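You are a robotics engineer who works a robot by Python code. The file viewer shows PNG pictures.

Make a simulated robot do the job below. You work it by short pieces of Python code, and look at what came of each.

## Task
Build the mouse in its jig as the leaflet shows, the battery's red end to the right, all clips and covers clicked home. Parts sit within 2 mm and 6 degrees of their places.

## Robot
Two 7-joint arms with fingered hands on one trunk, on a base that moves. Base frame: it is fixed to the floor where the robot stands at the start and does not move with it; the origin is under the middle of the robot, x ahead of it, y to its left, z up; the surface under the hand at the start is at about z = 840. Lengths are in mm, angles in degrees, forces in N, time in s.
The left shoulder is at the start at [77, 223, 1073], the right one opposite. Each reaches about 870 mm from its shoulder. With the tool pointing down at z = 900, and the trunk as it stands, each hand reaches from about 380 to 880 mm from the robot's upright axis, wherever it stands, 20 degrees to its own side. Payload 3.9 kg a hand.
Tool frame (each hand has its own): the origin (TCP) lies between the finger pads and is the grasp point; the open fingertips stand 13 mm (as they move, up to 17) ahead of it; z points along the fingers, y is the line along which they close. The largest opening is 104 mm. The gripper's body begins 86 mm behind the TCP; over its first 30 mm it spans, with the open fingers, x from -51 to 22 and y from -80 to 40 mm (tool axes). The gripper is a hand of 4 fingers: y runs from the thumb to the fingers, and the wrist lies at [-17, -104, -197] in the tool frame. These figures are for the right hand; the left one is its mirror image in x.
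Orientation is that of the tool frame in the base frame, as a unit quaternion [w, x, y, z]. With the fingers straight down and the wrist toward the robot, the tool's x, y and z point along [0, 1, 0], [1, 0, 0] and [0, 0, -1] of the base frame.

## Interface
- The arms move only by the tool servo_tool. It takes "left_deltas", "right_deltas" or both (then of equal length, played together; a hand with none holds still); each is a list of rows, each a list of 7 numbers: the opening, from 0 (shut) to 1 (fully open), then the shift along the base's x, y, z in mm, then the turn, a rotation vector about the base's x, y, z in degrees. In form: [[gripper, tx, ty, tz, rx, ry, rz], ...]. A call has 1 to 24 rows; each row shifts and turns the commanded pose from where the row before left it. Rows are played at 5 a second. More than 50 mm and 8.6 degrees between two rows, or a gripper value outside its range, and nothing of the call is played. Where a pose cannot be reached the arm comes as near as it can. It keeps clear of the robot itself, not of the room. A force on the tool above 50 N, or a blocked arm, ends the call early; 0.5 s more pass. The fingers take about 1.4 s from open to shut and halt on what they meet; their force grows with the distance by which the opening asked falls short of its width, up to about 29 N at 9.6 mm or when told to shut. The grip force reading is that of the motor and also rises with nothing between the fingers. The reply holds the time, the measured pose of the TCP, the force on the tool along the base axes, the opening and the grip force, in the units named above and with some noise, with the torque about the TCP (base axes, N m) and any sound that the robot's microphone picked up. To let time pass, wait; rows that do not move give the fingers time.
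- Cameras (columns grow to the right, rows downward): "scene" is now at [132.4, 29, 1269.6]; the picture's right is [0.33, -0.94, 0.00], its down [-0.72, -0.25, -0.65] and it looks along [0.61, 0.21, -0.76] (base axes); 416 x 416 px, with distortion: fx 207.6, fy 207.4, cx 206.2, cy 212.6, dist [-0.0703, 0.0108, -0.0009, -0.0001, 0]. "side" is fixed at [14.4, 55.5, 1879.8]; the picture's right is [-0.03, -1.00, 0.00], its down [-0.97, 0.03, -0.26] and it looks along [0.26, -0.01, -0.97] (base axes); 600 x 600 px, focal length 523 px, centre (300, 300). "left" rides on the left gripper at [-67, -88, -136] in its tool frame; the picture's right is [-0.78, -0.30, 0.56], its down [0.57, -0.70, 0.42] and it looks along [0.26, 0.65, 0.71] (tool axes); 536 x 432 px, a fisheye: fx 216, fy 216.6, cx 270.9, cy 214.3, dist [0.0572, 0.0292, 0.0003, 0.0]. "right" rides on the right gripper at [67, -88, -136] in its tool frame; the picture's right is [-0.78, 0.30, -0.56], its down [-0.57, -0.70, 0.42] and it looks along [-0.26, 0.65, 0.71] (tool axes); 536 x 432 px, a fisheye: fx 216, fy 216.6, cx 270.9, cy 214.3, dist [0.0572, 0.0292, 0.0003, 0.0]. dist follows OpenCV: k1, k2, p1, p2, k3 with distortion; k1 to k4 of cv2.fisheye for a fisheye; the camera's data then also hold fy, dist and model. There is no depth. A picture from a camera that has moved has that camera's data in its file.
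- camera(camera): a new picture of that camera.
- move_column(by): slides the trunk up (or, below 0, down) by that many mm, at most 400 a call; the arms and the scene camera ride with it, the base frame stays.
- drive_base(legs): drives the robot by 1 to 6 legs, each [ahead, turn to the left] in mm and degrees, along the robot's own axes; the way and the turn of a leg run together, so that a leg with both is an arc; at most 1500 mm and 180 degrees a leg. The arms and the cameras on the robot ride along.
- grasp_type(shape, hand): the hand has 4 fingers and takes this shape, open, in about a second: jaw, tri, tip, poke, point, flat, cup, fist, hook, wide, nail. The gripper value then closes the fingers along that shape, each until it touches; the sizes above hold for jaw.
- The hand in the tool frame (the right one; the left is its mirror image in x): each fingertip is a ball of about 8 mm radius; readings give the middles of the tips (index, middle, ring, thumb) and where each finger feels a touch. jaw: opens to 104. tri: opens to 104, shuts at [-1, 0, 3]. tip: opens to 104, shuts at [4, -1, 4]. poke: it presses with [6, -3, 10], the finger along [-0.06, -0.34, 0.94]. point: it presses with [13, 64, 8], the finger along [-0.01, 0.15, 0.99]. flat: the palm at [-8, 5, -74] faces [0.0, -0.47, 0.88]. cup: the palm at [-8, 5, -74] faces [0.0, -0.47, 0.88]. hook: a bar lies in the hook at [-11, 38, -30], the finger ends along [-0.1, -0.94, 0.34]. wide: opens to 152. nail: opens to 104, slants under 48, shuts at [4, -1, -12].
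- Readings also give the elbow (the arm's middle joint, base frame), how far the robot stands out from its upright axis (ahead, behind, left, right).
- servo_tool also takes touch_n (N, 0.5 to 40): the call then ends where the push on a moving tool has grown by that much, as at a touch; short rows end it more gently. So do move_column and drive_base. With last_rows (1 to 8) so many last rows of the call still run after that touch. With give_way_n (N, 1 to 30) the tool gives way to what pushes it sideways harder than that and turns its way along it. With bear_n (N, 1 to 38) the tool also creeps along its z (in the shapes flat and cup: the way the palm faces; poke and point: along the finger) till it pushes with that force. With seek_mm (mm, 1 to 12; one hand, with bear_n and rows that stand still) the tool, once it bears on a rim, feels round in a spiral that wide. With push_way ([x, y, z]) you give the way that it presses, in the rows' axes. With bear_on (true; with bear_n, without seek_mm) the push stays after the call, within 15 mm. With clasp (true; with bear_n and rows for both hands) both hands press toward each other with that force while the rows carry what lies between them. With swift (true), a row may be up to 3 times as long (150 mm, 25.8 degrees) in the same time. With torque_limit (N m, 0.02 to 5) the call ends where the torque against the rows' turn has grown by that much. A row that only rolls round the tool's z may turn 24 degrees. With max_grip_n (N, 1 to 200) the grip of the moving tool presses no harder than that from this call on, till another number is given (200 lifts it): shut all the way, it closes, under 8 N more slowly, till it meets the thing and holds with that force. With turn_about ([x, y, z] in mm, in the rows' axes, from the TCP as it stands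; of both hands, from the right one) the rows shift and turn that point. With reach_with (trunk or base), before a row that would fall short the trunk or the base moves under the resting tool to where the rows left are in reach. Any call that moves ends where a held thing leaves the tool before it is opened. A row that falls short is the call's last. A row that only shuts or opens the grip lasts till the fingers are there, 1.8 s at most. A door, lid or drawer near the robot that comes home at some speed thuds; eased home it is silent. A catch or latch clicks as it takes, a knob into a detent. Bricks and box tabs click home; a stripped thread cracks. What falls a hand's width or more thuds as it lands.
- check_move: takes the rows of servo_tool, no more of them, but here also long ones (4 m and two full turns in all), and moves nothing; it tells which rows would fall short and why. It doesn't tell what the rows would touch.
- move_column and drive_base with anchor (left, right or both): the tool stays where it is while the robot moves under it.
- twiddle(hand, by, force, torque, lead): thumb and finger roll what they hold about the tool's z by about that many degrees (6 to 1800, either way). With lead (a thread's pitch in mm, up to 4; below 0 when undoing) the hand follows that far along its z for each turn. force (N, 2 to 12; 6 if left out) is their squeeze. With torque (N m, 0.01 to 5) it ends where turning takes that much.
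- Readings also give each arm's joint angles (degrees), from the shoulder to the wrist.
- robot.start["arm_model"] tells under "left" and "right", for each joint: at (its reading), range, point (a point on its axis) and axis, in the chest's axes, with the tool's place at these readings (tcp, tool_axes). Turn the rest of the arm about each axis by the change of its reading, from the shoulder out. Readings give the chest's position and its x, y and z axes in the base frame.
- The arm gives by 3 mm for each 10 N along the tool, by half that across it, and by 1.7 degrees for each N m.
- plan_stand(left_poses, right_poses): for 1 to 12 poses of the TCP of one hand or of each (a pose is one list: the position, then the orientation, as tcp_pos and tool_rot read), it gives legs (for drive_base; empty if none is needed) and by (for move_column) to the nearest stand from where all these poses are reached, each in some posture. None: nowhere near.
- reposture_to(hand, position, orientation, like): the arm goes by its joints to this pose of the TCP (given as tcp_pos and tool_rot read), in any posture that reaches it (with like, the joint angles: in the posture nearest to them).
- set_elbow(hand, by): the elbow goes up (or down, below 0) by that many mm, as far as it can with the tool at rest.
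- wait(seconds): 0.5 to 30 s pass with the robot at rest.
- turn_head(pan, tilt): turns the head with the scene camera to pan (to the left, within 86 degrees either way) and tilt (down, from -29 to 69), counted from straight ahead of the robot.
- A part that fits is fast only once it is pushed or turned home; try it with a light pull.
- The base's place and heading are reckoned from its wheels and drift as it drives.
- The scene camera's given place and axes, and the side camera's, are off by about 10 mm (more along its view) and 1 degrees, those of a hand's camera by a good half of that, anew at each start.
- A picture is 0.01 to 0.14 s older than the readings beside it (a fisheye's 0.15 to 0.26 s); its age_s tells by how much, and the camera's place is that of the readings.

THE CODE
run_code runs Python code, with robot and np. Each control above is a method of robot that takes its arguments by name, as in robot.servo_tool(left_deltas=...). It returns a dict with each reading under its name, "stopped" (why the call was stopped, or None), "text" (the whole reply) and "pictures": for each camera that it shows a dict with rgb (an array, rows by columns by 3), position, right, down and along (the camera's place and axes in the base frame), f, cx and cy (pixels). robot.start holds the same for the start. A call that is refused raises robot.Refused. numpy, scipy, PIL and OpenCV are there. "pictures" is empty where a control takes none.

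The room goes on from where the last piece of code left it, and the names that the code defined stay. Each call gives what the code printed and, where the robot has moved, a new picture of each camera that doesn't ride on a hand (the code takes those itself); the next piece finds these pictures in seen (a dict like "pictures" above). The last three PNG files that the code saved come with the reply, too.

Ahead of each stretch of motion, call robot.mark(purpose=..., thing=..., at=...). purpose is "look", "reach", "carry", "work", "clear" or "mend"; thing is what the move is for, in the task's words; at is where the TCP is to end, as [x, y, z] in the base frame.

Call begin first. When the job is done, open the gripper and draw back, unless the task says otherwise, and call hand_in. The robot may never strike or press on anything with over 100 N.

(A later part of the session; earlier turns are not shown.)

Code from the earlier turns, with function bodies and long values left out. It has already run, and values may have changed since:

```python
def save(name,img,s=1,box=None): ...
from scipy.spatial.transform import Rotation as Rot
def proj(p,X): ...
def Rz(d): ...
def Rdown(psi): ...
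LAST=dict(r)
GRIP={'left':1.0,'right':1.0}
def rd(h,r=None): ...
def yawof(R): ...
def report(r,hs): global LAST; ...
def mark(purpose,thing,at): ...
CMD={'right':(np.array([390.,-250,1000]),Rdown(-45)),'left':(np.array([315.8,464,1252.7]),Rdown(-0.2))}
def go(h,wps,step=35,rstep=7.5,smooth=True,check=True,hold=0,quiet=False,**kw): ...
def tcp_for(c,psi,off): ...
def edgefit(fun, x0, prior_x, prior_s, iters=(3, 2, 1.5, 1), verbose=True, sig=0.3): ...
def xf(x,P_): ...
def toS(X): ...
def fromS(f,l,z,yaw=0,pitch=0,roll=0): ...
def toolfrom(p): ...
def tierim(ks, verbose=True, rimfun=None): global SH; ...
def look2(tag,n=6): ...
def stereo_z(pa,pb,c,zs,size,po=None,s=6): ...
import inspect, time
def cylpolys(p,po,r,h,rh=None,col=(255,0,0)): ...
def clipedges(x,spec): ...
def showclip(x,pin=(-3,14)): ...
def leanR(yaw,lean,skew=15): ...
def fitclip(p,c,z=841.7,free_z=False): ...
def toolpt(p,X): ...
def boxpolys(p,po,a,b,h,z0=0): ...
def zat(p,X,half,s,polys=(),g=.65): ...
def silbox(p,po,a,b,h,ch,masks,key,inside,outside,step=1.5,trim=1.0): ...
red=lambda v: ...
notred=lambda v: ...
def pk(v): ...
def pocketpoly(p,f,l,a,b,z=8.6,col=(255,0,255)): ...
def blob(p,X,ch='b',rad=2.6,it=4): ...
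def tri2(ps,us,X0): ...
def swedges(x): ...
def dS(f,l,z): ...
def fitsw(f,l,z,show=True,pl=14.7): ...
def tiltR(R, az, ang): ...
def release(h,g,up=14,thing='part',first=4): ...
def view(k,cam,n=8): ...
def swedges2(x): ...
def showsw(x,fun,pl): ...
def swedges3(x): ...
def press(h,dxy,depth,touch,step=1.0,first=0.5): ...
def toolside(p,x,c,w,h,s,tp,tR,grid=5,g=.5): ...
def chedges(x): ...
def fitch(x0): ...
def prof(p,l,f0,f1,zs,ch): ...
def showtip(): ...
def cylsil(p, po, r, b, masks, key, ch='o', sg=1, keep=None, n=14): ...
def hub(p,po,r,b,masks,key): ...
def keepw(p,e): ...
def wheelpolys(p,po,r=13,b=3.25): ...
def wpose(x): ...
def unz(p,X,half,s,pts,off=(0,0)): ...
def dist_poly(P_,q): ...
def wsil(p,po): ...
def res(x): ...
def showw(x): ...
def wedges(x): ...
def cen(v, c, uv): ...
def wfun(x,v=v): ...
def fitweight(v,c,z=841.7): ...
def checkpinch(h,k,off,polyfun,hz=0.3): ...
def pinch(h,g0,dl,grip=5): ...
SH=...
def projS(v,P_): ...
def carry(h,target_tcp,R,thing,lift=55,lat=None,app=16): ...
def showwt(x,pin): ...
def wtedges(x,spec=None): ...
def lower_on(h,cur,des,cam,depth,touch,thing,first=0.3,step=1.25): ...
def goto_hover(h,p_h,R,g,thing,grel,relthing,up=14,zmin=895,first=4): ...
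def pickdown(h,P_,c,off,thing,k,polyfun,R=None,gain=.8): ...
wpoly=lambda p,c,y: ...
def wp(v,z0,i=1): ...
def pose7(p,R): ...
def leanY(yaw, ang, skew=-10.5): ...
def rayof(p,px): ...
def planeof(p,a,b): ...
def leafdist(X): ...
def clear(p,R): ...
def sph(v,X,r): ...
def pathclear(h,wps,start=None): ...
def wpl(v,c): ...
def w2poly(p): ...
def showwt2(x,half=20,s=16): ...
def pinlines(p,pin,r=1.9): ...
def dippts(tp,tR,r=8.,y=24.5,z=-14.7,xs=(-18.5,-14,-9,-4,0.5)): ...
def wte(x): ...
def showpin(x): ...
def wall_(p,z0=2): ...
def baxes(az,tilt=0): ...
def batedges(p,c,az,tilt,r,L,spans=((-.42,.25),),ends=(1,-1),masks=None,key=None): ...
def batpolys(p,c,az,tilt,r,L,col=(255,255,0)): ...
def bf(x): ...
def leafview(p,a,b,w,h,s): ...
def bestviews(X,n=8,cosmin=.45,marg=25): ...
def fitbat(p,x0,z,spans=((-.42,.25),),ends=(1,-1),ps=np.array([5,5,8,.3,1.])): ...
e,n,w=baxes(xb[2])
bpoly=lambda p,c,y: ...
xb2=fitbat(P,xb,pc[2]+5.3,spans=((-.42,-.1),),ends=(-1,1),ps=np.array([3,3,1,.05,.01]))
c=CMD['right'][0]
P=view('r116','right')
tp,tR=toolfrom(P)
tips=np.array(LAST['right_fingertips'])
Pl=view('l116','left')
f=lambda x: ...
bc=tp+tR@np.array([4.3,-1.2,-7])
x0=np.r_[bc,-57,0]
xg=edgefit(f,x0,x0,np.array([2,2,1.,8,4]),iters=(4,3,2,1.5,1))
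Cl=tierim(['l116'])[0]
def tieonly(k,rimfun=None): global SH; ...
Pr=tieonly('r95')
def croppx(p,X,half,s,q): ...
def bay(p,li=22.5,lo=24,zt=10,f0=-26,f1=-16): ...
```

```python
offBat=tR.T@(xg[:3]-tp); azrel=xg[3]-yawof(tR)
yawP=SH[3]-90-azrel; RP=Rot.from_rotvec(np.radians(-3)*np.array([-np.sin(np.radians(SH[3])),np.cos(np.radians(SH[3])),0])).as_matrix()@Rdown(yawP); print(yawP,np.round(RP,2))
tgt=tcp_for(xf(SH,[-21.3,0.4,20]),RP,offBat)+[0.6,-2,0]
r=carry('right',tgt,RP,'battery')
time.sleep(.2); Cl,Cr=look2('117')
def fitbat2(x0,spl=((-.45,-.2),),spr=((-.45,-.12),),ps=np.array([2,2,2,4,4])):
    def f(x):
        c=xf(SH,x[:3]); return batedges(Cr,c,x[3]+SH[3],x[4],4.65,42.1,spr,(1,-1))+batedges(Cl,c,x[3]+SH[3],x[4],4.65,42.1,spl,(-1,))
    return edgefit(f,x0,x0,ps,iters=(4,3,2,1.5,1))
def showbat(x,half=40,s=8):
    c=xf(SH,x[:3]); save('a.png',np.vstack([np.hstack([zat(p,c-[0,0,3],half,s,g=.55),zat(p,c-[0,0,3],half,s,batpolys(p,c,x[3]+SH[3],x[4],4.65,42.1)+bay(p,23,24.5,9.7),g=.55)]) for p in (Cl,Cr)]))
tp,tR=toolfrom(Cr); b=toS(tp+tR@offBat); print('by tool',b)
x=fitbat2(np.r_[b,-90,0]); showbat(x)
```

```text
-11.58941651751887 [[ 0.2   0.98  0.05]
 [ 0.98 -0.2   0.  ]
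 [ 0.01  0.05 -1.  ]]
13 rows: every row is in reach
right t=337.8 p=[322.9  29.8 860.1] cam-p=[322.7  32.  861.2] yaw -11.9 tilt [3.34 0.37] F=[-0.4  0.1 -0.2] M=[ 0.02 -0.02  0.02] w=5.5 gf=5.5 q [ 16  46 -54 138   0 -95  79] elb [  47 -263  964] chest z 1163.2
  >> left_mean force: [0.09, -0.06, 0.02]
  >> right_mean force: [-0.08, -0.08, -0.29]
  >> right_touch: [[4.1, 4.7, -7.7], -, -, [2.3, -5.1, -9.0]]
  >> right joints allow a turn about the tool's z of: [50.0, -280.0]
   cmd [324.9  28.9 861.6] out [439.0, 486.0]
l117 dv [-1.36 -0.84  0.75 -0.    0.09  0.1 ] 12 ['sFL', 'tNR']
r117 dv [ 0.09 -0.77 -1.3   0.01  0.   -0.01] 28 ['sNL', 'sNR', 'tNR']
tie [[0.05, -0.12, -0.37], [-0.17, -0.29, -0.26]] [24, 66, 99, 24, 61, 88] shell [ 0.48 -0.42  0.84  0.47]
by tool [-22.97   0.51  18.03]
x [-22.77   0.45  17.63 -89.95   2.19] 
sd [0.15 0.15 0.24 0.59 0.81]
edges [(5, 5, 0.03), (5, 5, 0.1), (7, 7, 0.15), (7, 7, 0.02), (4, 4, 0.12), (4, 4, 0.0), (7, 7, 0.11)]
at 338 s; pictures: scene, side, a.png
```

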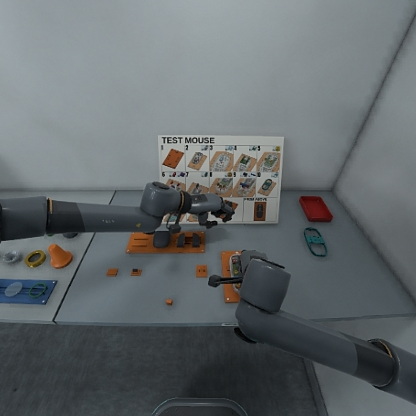

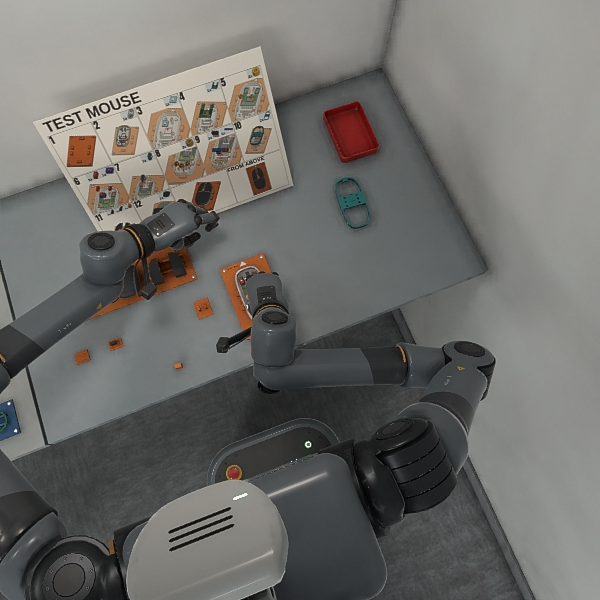

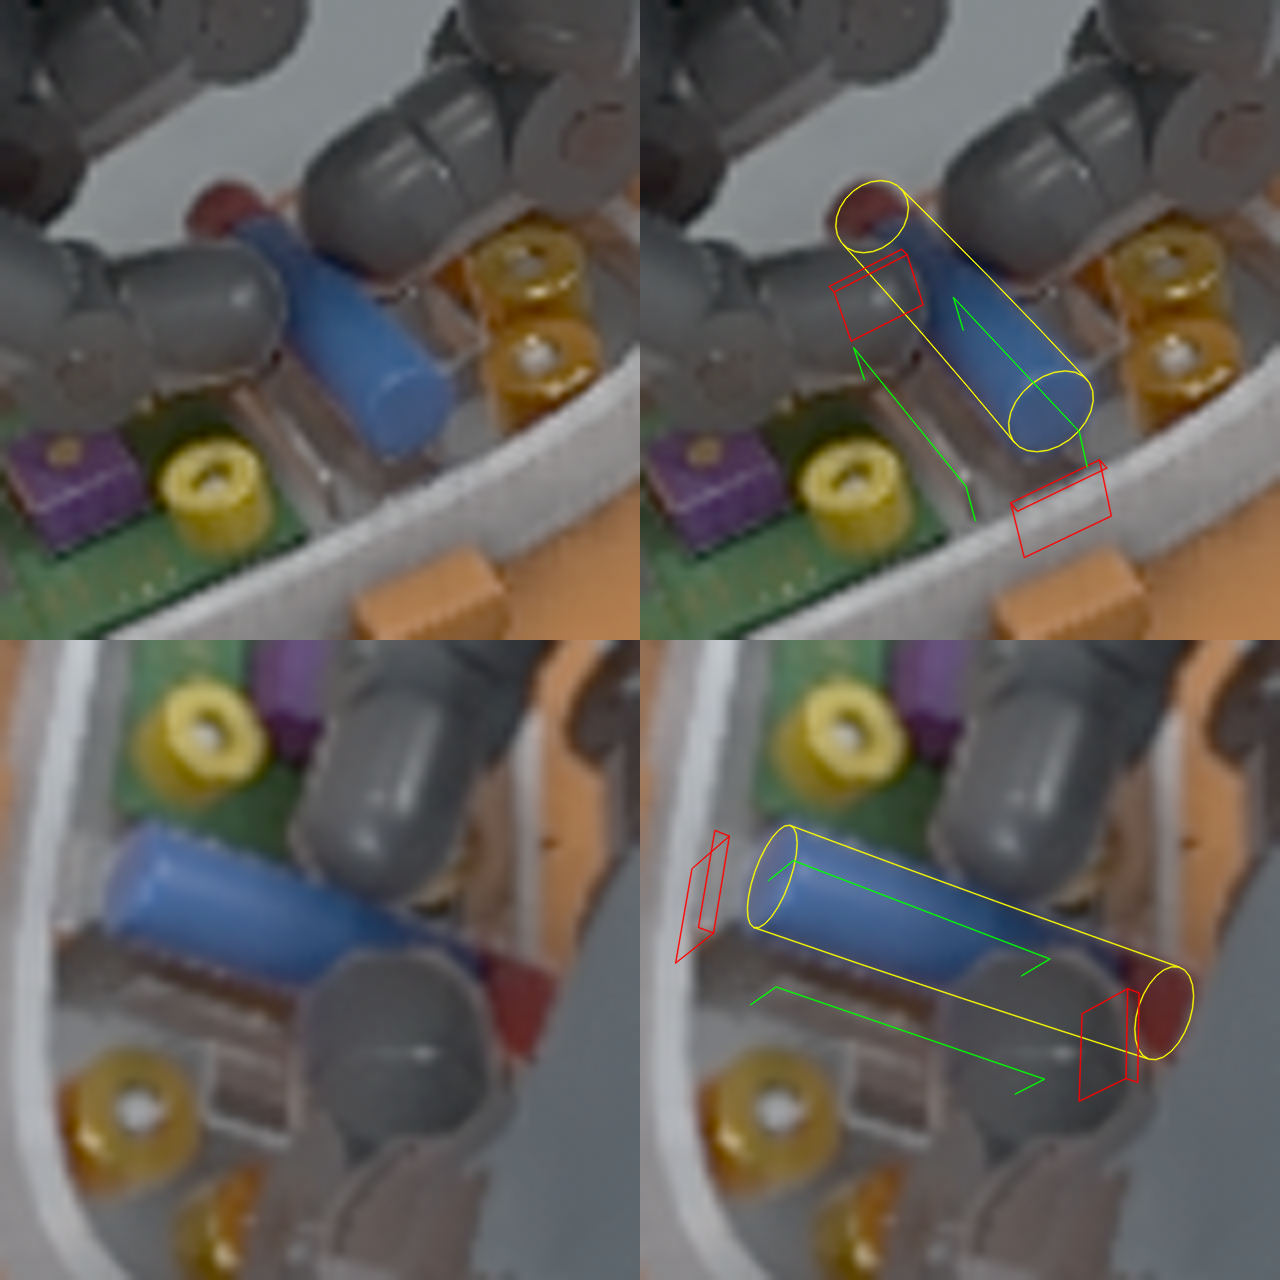

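```python
r=lower_on('right',fromS(-22.8,0.45,17.7,0,0,-1.7),fromS(-21.3,0.35,17.2,0,0,0),Cr,11,2.5,'battery')
time.sleep(.2); Cl,Cr=look2('118')
tp,tR=toolfrom(Cr); b=toS(tp+tR@offBat); print('by tool',b)
x=fitbat2(np.r_[b,-90,0]); showbat(x)
```

```text
shift [ 1.5   0.16 -0.63]
right t=340.1 p=[326.8  29.7 855.4] cam-p=[325.4  33.8 856. ] yaw -12.4 tilt [3.34 2.13] F=[ 0.  -0.5  0.8] M=[0. 0. 0.] w=5.6 gf=5.8 q [ 15  46 -53 137   1 -93  80] elb [  45 -265  961] chest z 1163.2
  >> right_touch: [[4.3, 3.8, -7.4], -, -, [3.2, -5.5, -9.2]]
  >> right joints allow a turn about the tool's z of: [30.0, -280.0]
  >> stopped in row 9 (right hand): the force on the tool changed by as much as was asked; the commanded pose now lies on the row's line, as far along as the tool got
  STOPPED: stopped in row 9 (right hand): the force on the tool changed by as much as was asked; the commanded pose now lies on the row's line, as far along as the tool got
   cmd [326.8  29.7 855.4] out [439.0, 487.0]
sank -4.7
l118 dv [-1.38 -0.59  0.68 -0.01  0.09  0.1 ] 12 ['sFL', 'tNR']
r118 dv [-0.08 -1.6  -0.13 -0.04 -0.01 -0.06] 27 ['sNL', 'tNR']
tie [[0.11, -0.08, -0.38], [-0.14, -0.15, -0.14]] [24, 66, 93, 26, 58, 87] shell [ 0.5  -0.31  0.84  0.51]
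by tool [-20.5    1.02  14.31]
x [-20.61   1.19  14.29 -90.96   1.  ] 
sd [0.15 0.15 0.2  0.59 0.58]
edges [(5, 5, 0.01), (5, 5, 0.14), (7, 7, 0.1), (7, 7, 0.11), (4, 4, 0.06), (4, 4, 0.07), (7, 7, 0.13)]
at 340 s; pictures: scene, side, a.png
```

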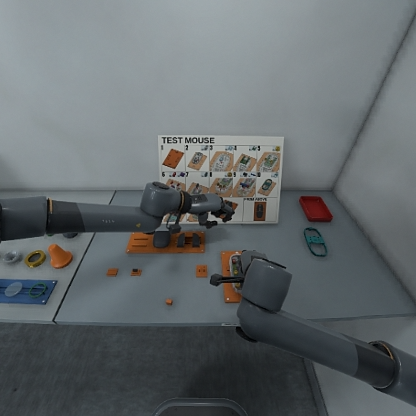

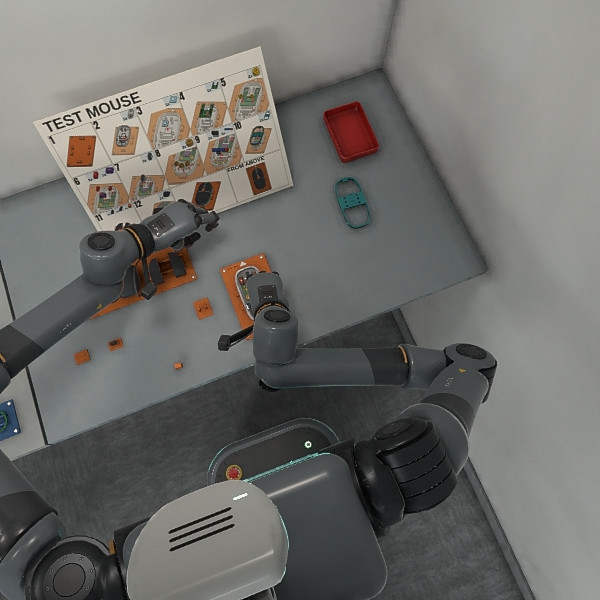

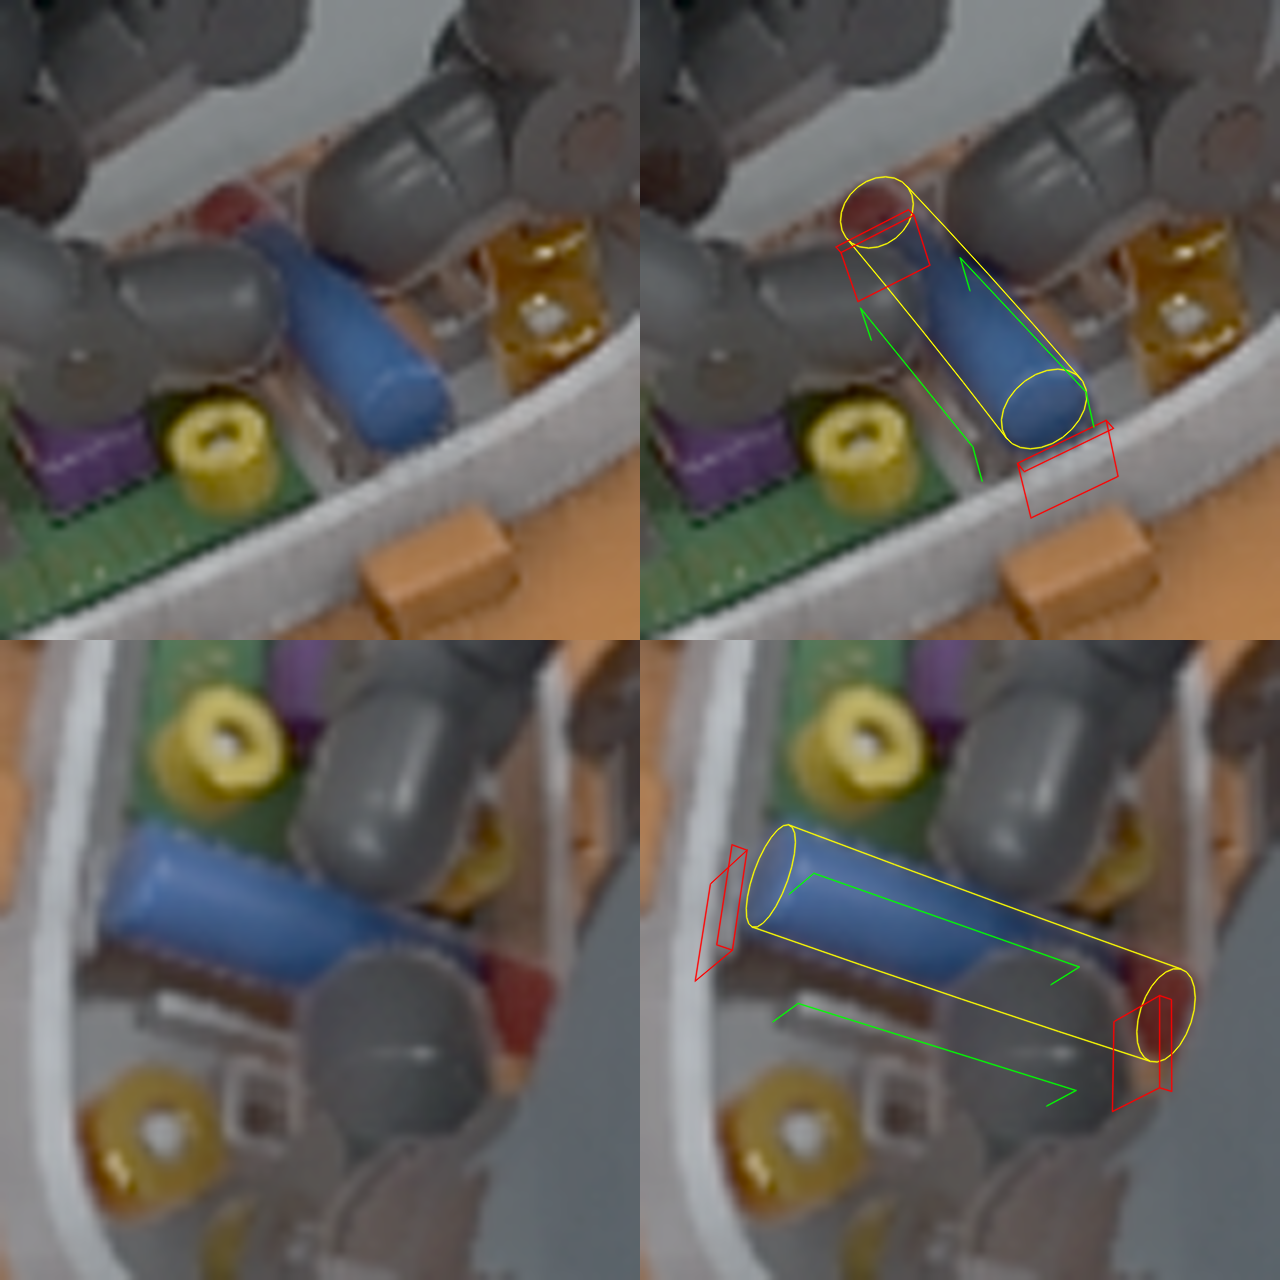

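```python
mark('carry','battery',CMD['right'][0]-[0,0,1])
r=press('right',(-0.5,-0.9),5,2.5,step=1.0,first=-0.3)
time.sleep(.2); Cl,Cr=look2('119')
tp,tR=toolfrom(Cr); b=toS(tp+tR@offBat); print('by tool',b)
x=fitbat2(np.r_[b,-90,0]); showbat(x)
```

```text
right t=341.7 p=[325.   28.7 855.1] cam-p=[324.9  31.  855.8] yaw -12.4 tilt [3.45 2.04] F=[ 0.4 -0.   1.5] M=[-0.02 -0.06  0.01] w=5.1 gf=5.1 q [ 15  47 -52 137   1 -93  80] elb [  41 -264  959] chest z 1163.2
  >> right_touch: [[3.8, 4.4, -6.4], -, -, [4.1, -5.9, -7.0]]
  >> right joints allow a turn about the tool's z of: [30.0, -280.0]
  >> stopped in row 5 (right hand): the force on the tool changed by as much as was asked; the commanded pose now lies on the row's line, as far along as the tool got
  STOPPED: stopped in row 5 (right hand): the force on the tool changed by as much as was asked; the commanded pose now lies on the row's line, as far along as the tool got
   cmd [325.   28.7 855.1] out [439.0, 488.0]
sank -0.3
l119 dv [-1.32 -0.65  0.66 -0.01  0.1   0.1 ] 12 ['sFL', 'tNR']
r119 dv [-0.14 -0.44 -0.13  0.04  0.01 -0.02] 28 ['sNL', 'sNR', 'tNR']
tie [[0.37, 0.62, -0.34], [0.15, 0.45, 0.08]] [24, 66, 96, 24, 61, 88] shell [ 0.23 -0.84  0.84  0.36]
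by tool [-20.79   0.02  14.27]
x [-20.84  -0.09  14.27 -88.83   1.46] 
sd [0.14 0.14 0.2  0.55 0.63]
edges [(5, 5, 0.11), (5, 5, 0.14), (7, 7, 0.15), (7, 7, 0.01), (4, 4, 0.03), (4, 4, 0.13), (7, 7, 0.11)]
at 342 s; pictures: scene, side, a.png
```

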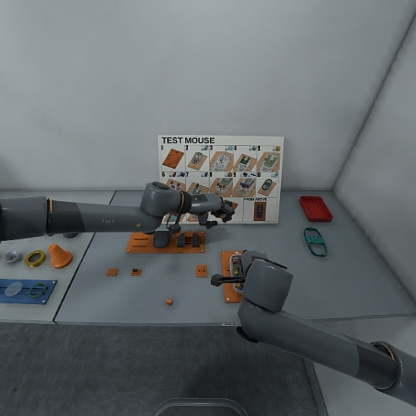

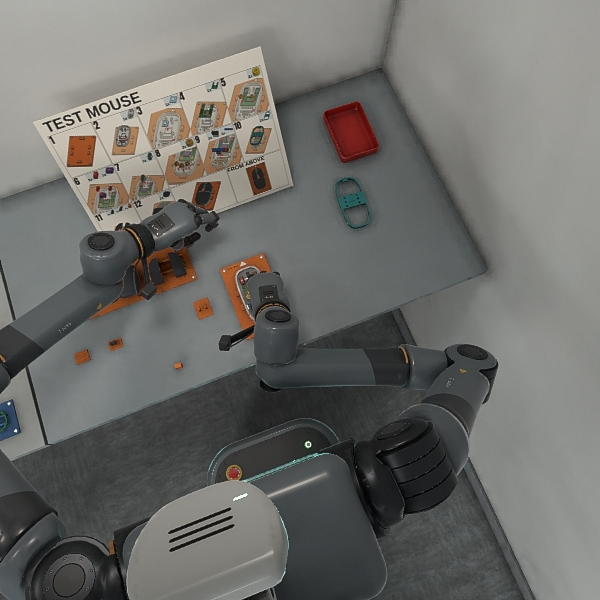

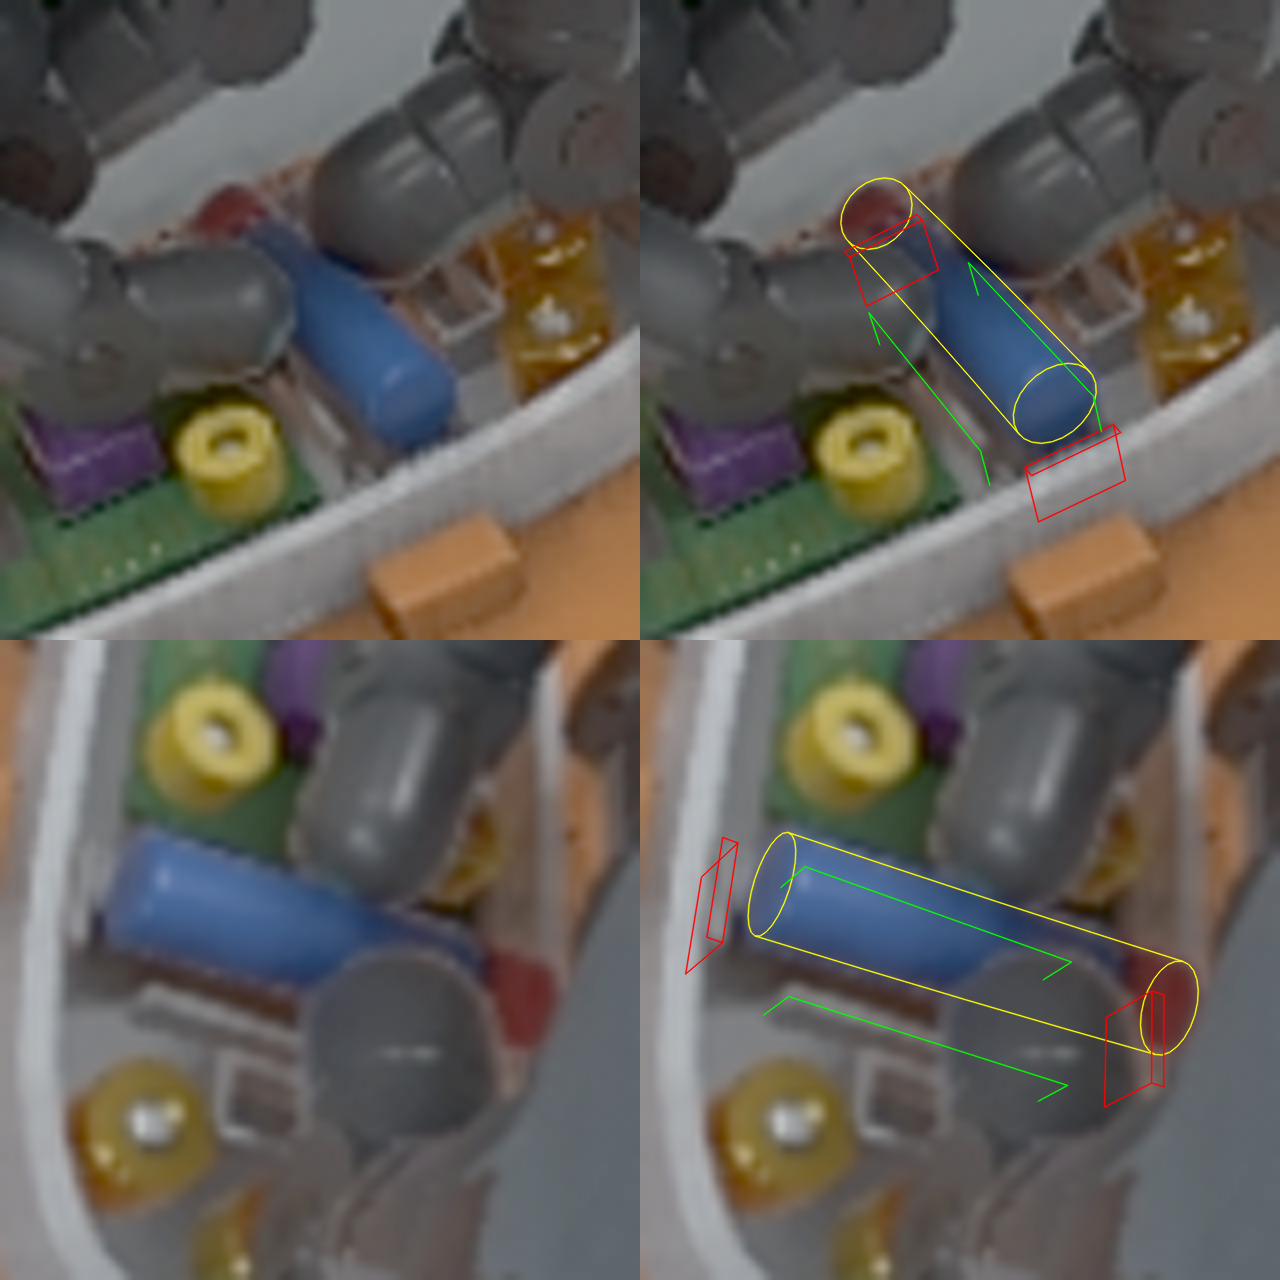

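```python
c=CMD['right'][0].copy(); mark('clear','battery',c+[0,0,7])
r=robot.servo_tool(right_deltas=[[0.095,0,0,0,0,0,0],[0.095,0,0,0,0,0,0],[0.095,0,0,7,0,0,0]]); GRIP['right']=0.095; CMD['right']=(c+[0,0,7],CMD['right'][1]); report(r,['right'])
time.sleep(.6); Cl,Cr=look2('120')
x=np.array([-21.2,0,7.3,-90,0]); showbat(x)
```

```text
right t=343.2 p=[324.6  28.4 862. ] cam-p=[324.9  30.2 862. ] yaw -12.4 tilt [3.36 2.01] F=[ 0.3 -0.5  0.5] M=[-0.01  0.    0.01] w=9.8 gf=0.1 q [ 15  47 -52 138   1 -94  79] elb [  43 -263  962] chest z 1163.2
  >> right joints allow a turn about the tool's z of: [50.0, -280.0]
l120 dv [-1.37 -0.78  0.67 -0.01  0.09  0.1 ] 12 ['sFL', 'tNR']
r120 dv [-0.23  0.2  -0.53  0.05  0.06 -0.02] 29 ['sNL', 'sNR', 'tNR']
tie [[-0.24, 0.26, -0.26], [-0.36, -0.01, -0.13]] [27, 66, 100, 34, 62, 100] shell [ 0.52 -0.97  0.84  0.34]
at 343 s; pictures: scene, side, a.png
```

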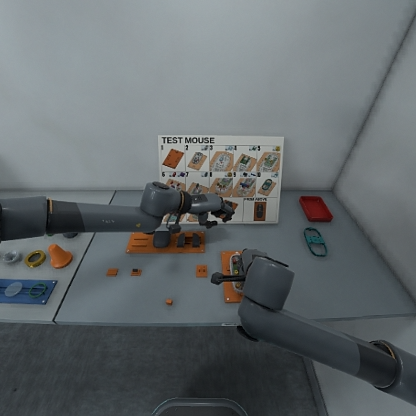

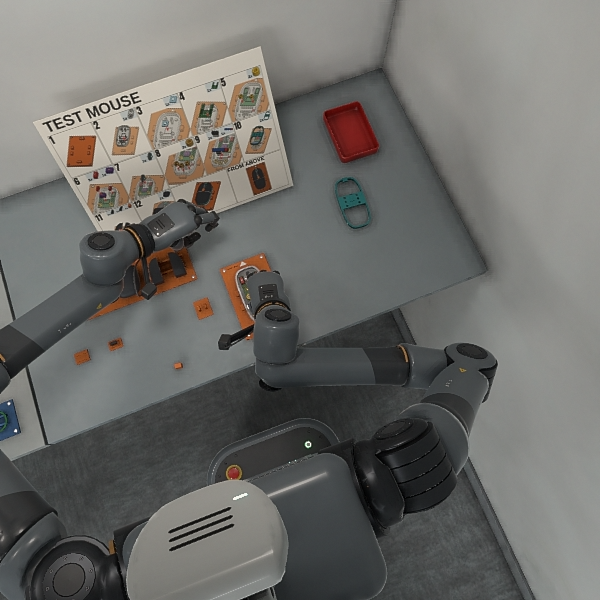

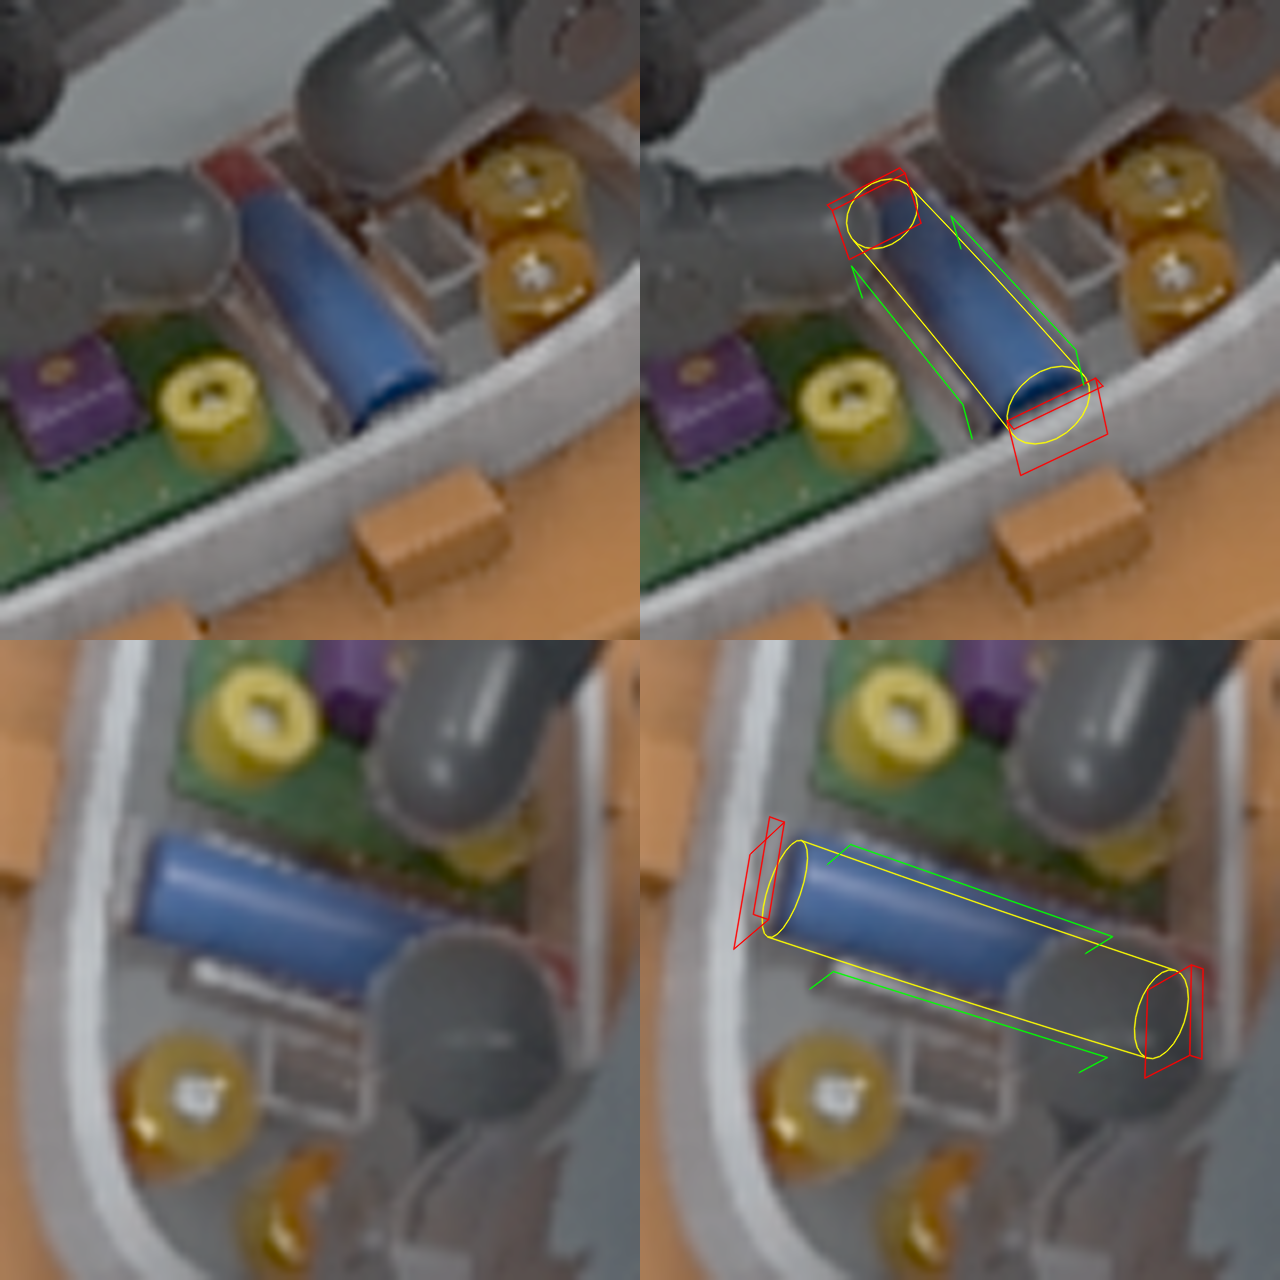

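```python
def f(x):
    c=xf(SH,x[:3]); a=batedges(Cr,c,x[3]+SH[3],x[4],4.65,42.1,((-.45,-.05),),()); b_=batedges(Cl,c,x[3]+SH[3],x[4],4.65,42.1,((-.42,.1),),(1,))
    e,n,w=baxes(x[3]+SH[3],x[4]); t=np.radians(np.linspace(-50,50,7)); out=[]
    for p in (Cl,Cr):
        d=p['position']-c; dp=d-(d@e)*e; dp/=np.linalg.norm(dp); s=np.cross(e,dp); o=np.outer(np.cos(t),dp)+np.outer(np.sin(t),s); q=c-e*21.2+4.9*o
        out.append((p,q,q-e,q+np.cross(e,o),'y',-1))
    return a+b_+out
x0=np.array([-21,0,9.6,-90,6.]); x=edgefit(f,x0,x0,np.array([1,2,2,2,4]),iters=(3,2,1.5,1))
c=xf(SH,x[:3]); e,n,w=baxes(x[3]+SH[3],x[4])
save('a.png',np.vstack([np.hstack([zat(p,c+s_*e*20,14,12,g=.55) for s_ in (1,-1)]+[zat(p,c+s_*e*20,14,12,batpolys(p,c,x[3]+SH[3],x[4],4.9,42.4)+bay(p,23,24.5,9.7)[:4],g=.55) for s_ in (1,-1)]) for p in (Cl,Cr)]))
```

```text
x [-21.05   0.    10.64 -91.4    8.59] 
sd [0.11 0.16 0.16 0.5  0.5 ]
edges [(6, 6, 0.13), (6, 6, 0.07), (8, 8, 0.14), (8, 8, 0.17), (7, 7, 0.14), (7, 7, 0.36), (7, 7, 0.11)]
at 343 s; pictures: a.png
```

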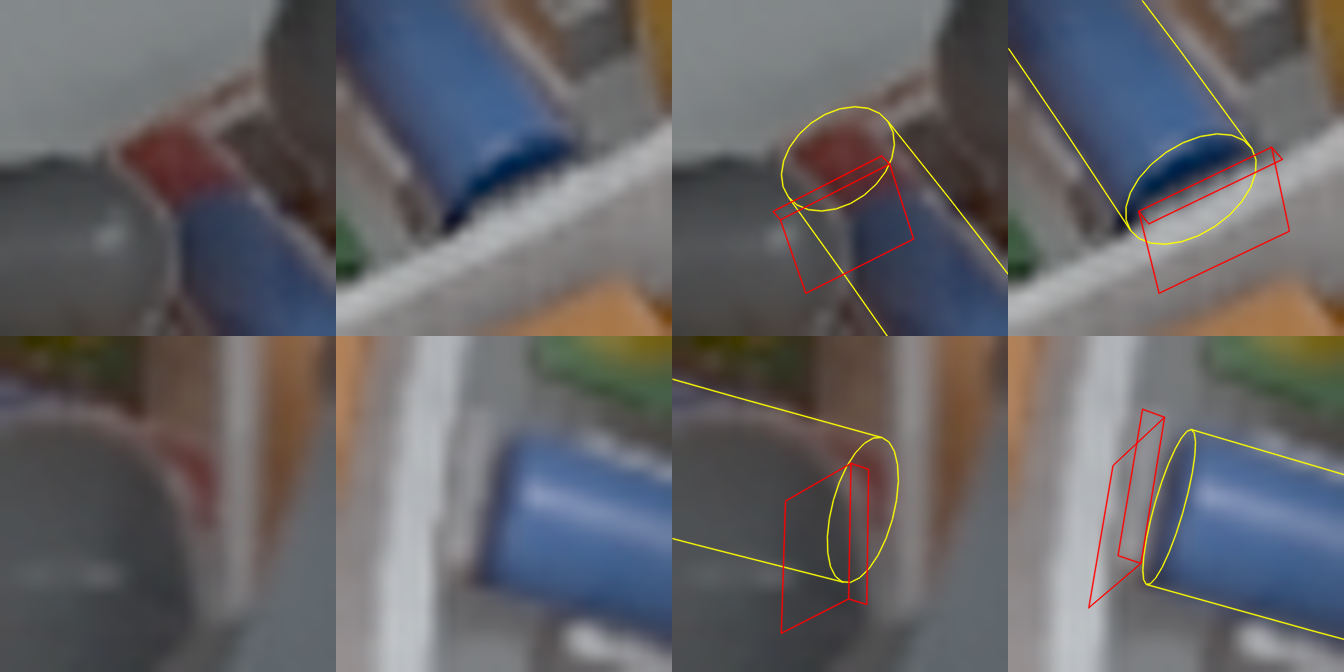

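```python
c=CMD['right'][0].copy(); mark('work','battery',c-[0,0,6])
r=go('right',[(c+dS(-0.3,-0.4,0),None,0.0),(c+dS(-0.3,-0.4,-6),None,None,1.2)],smooth=False,touch_n=1.5)
CMD['right']=(np.r_[(c+dS(-0.3,-0.4,0))[:2],rd('right')[0][2]],CMD['right'][1]); c=CMD['right'][0].copy()
r=go('right',[(c+dS(0,1.6,-0.8),None,None,0.9),(c+dS(0,1.6,-7),None,None,1.0)],smooth=False,touch_n=6)
print(r['text'][-300:])
time.sleep(.3); Cl,Cr=look2('121')
x=np.array([-21.2,0.4,7.3,-90,0]); showbat(x)
```

```text
right t=345.2 p=[325.4  28.1 858.2] cam-p=[323.6  31.7 858.4] yaw -12.4 tilt [3.29 2.16] F=[-0.1  0.3  1. ] M=[0.   0.01 0.01] w=0.0 gf=5.2 q [ 15  47 -52 138   1 -94  80] elb [  40 -265  963] chest z 1163.2
  >> right joints allow a turn about the tool's z of: [50.0, -280.0]
  >> stopped in row 6 (right hand): the force on the tool changed by as much as was asked; the commanded pose now lies on the row's line, as far along as the tool got
  STOPPED: stopped in row 6 (right hand): the force on the tool changed by as much as was asked; the commanded pose now lies on the row's line, as far along as the tool got
   cmd [325.4  28.1 858.2] out [439.0, 488.0]
right t=347.4 p=[323.6  31.1 858.1] cam-p=[323.6  32.5 859. ] yaw -12.4 tilt [3.74 2.14] F=[0.2 0.3 1. ] M=[-0.01 -0.03  0.02] w=0.0 gf=5.3 q [ 15  46 -52 137   0 -93  80] elb [  41 -262  958] chest z 1163.2
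  >> right joints allow a turn about the tool's z of: [30.0, -280.0]
  >> stopped in row 8 (right hand): the force on the tool changed by as much as was asked; the commanded pose now lies on the row's line, as far along as the tool got
  STOPPED: stopped in row 8 (right hand): the force on the tool changed by as much as was asked; the commanded pose now lies on the row's line, as far along as the tool got
   cmd [323.6  31.1 858.1] out [439.0, 487.0]
n: [-162.1, 100.3, 1163.2]
chest axes: [[0.9448, 0.3275, 0.0002], [-0.3275, 0.9448, 0.0], [-0.0002, 0.0, 1.0]]
head pan, tilt: [0.0, 42.0]
stopped in row 8 (right hand): the force on the tool changed by as much as was asked; the commanded pose now lies on the row's line, as far along as the tool got
l121 dv [-1.12 -0.78  0.39 -0.01  0.1   0.11] 12 ['sFL', 'tNR']
r121 dv [ 0.33 -0.34 -0.56  0.05  0.06  0.05] 28 ['sNL', 'sNR', 'tNR']
tie [[0.11, 0.13, -0.23], [-0.08, -0.14, -0.18]] [27, 66, 104, 23, 62, 88] shell [ 0.51 -0.96  0.84  0.37]
at 347 s; pictures: scene, side, a.png
```

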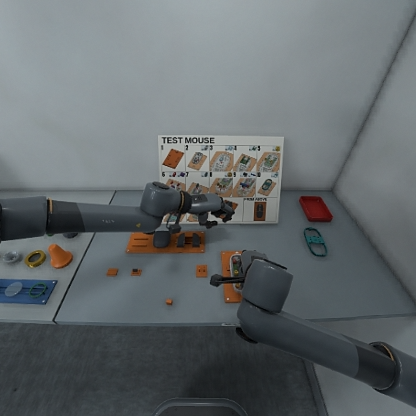

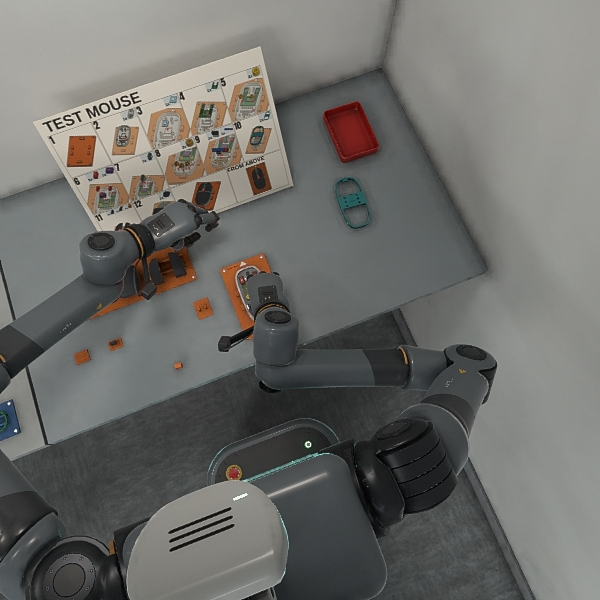

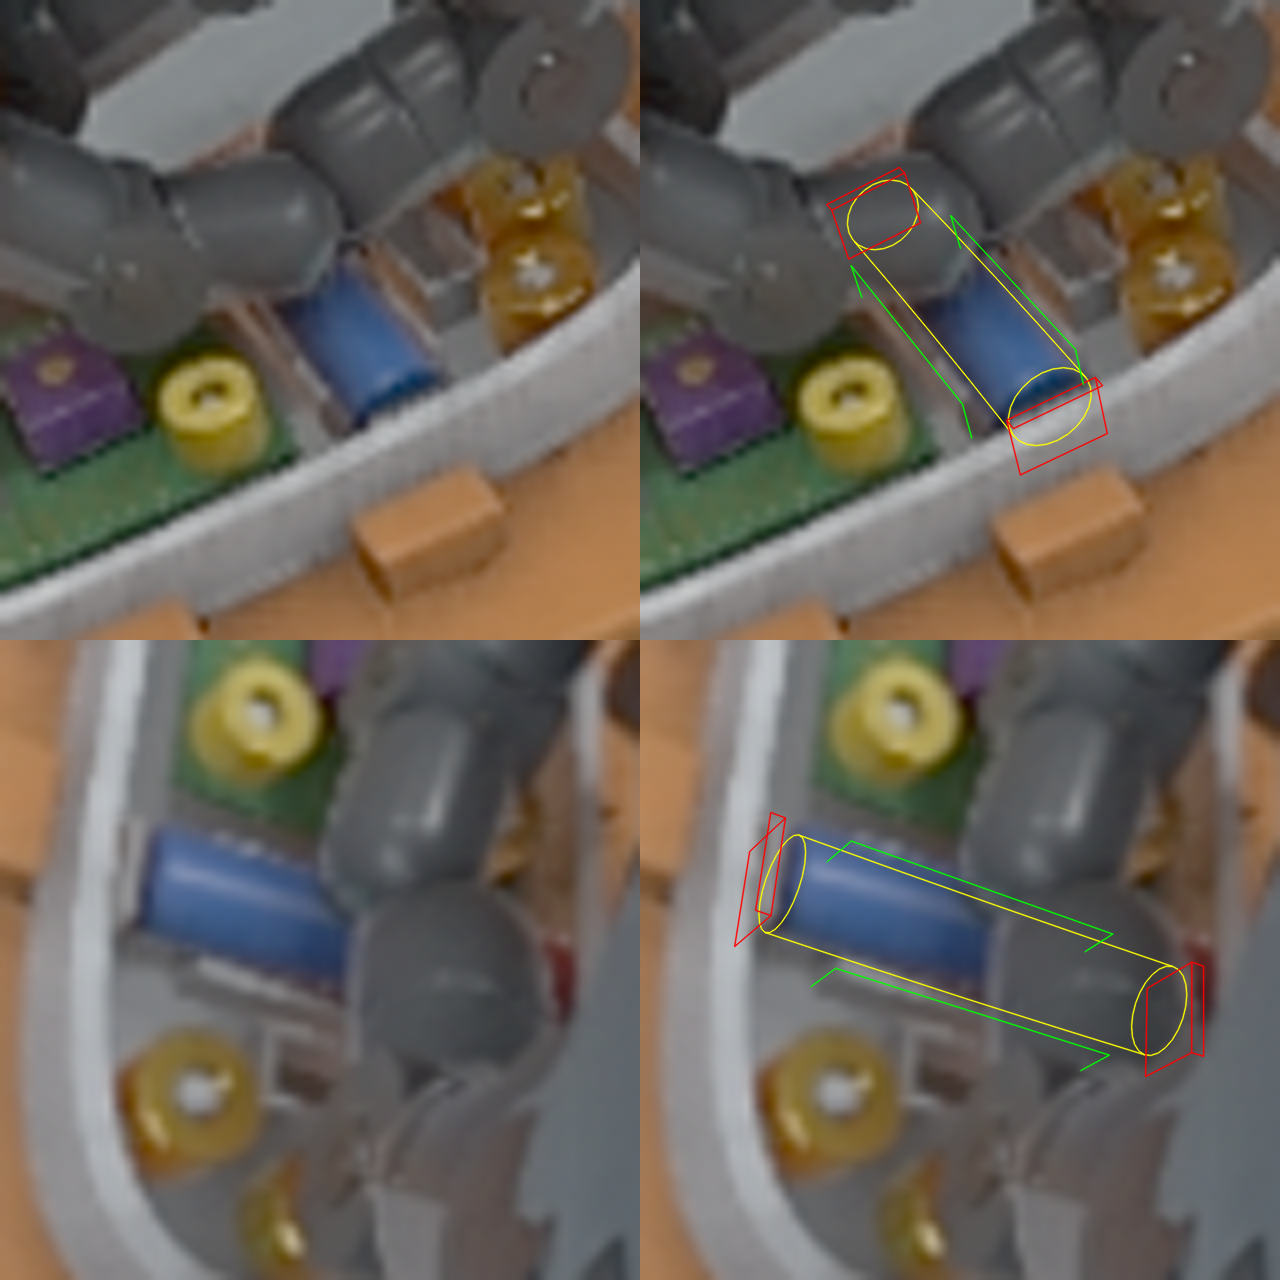

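```python
tp,tR=toolfrom(Cr); tips=np.array(LAST['right_fingertips']); print(tips[[0,3]])
ib=toS(tp+tR@np.array([6.8,5.5,-12.5])); print('index ball',ib,'thumb',toS(tp+tR@np.array([0.5,-6.5,-13])))
c=CMD['right'][0].copy(); d=np.array([-21.6,-30.5,22.0])-ib; print(d)
wps=[(c+dS(0,-2,5.5),None,None,6),(c+dS(d[0],d[1]+5,5.5),None,None,16),(c+dS(d[0],d[1],2.5),None,None,6),(c+dS(*d),None,None,4)]
mark('mend','battery',wps[-1][0]); r=go('right',wps,hold=2)
time.sleep(.2); Cl,Cr=look2('122')
tp,tR=toolfrom(Cr); ib=toS(tp+tR@np.array([6.8,5.5,-12.5])); print('index ball',ib)
x=np.array([-21.05,0,10.64,-91.4,8.59]); c_=xf(SH,x[:3])
save('a.png',np.vstack([np.hstack([zat(p,c_-[0,8,0],36,9,g=.55),zat(p,c_-[0,8,0],36,9,batpolys(p,c_,x[3]+SH[3],x[4],4.9,42.4)+bay(p,23,24.5,9.7)[:4]+[(sph(p,xf(SH,ib),7.2),(0,255,0))],g=.55)]) for p in (Cl,Cr)]))
```

```text
[[  6.8   2.7 -11.9]
 [ -0.6  -6.7 -14.5]]
index ball [-15.49   2.17  22.13] thumb [-28.66  -1.07  21.66]
[ -6.11 -32.67  -0.13]
right t=349.0 p=[319.6  -3.  857.5] cam-p=[319.    0.3 857. ] yaw -12.4 tilt [3.14 2.35] F=[ 0.9 -0.1 -0.3] M=[-0.    0.02 -0.03] w=0.0 gf=4.9 q [  9  52 -47 140   2 -89  78] elb [  18 -287  978] chest z 1163.2
  >> left_mean force: [0.22, 0.11, 0.11]
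  >> right_mean force: [0.02, 0.09, -0.08]
  >> right joints allow a turn about the tool's z of: [30.0, -270.0]
   cmd [318.4  -1.7 858. ] out [439.0, 511.0]
l122 dv [-1.52 -0.77  0.71 -0.01  0.09  0.1 ] 12 ['sFL', 'tNR']
r122 dv [-0.32 -1.11  0.61 -0.15  0.01 -0.  ] 24 ['sNL', 'sNR', 'tNR']
tie [[0.06, 0.15, -0.23], [-0.15, -0.36, -0.24]] [49, 66, 131, 67, 65, 141] shell [ 0.56 -0.86  0.84  0.37]
index ball [-21.53 -31.42  21.48]
at 349 s; pictures: scene, side, a.png
```

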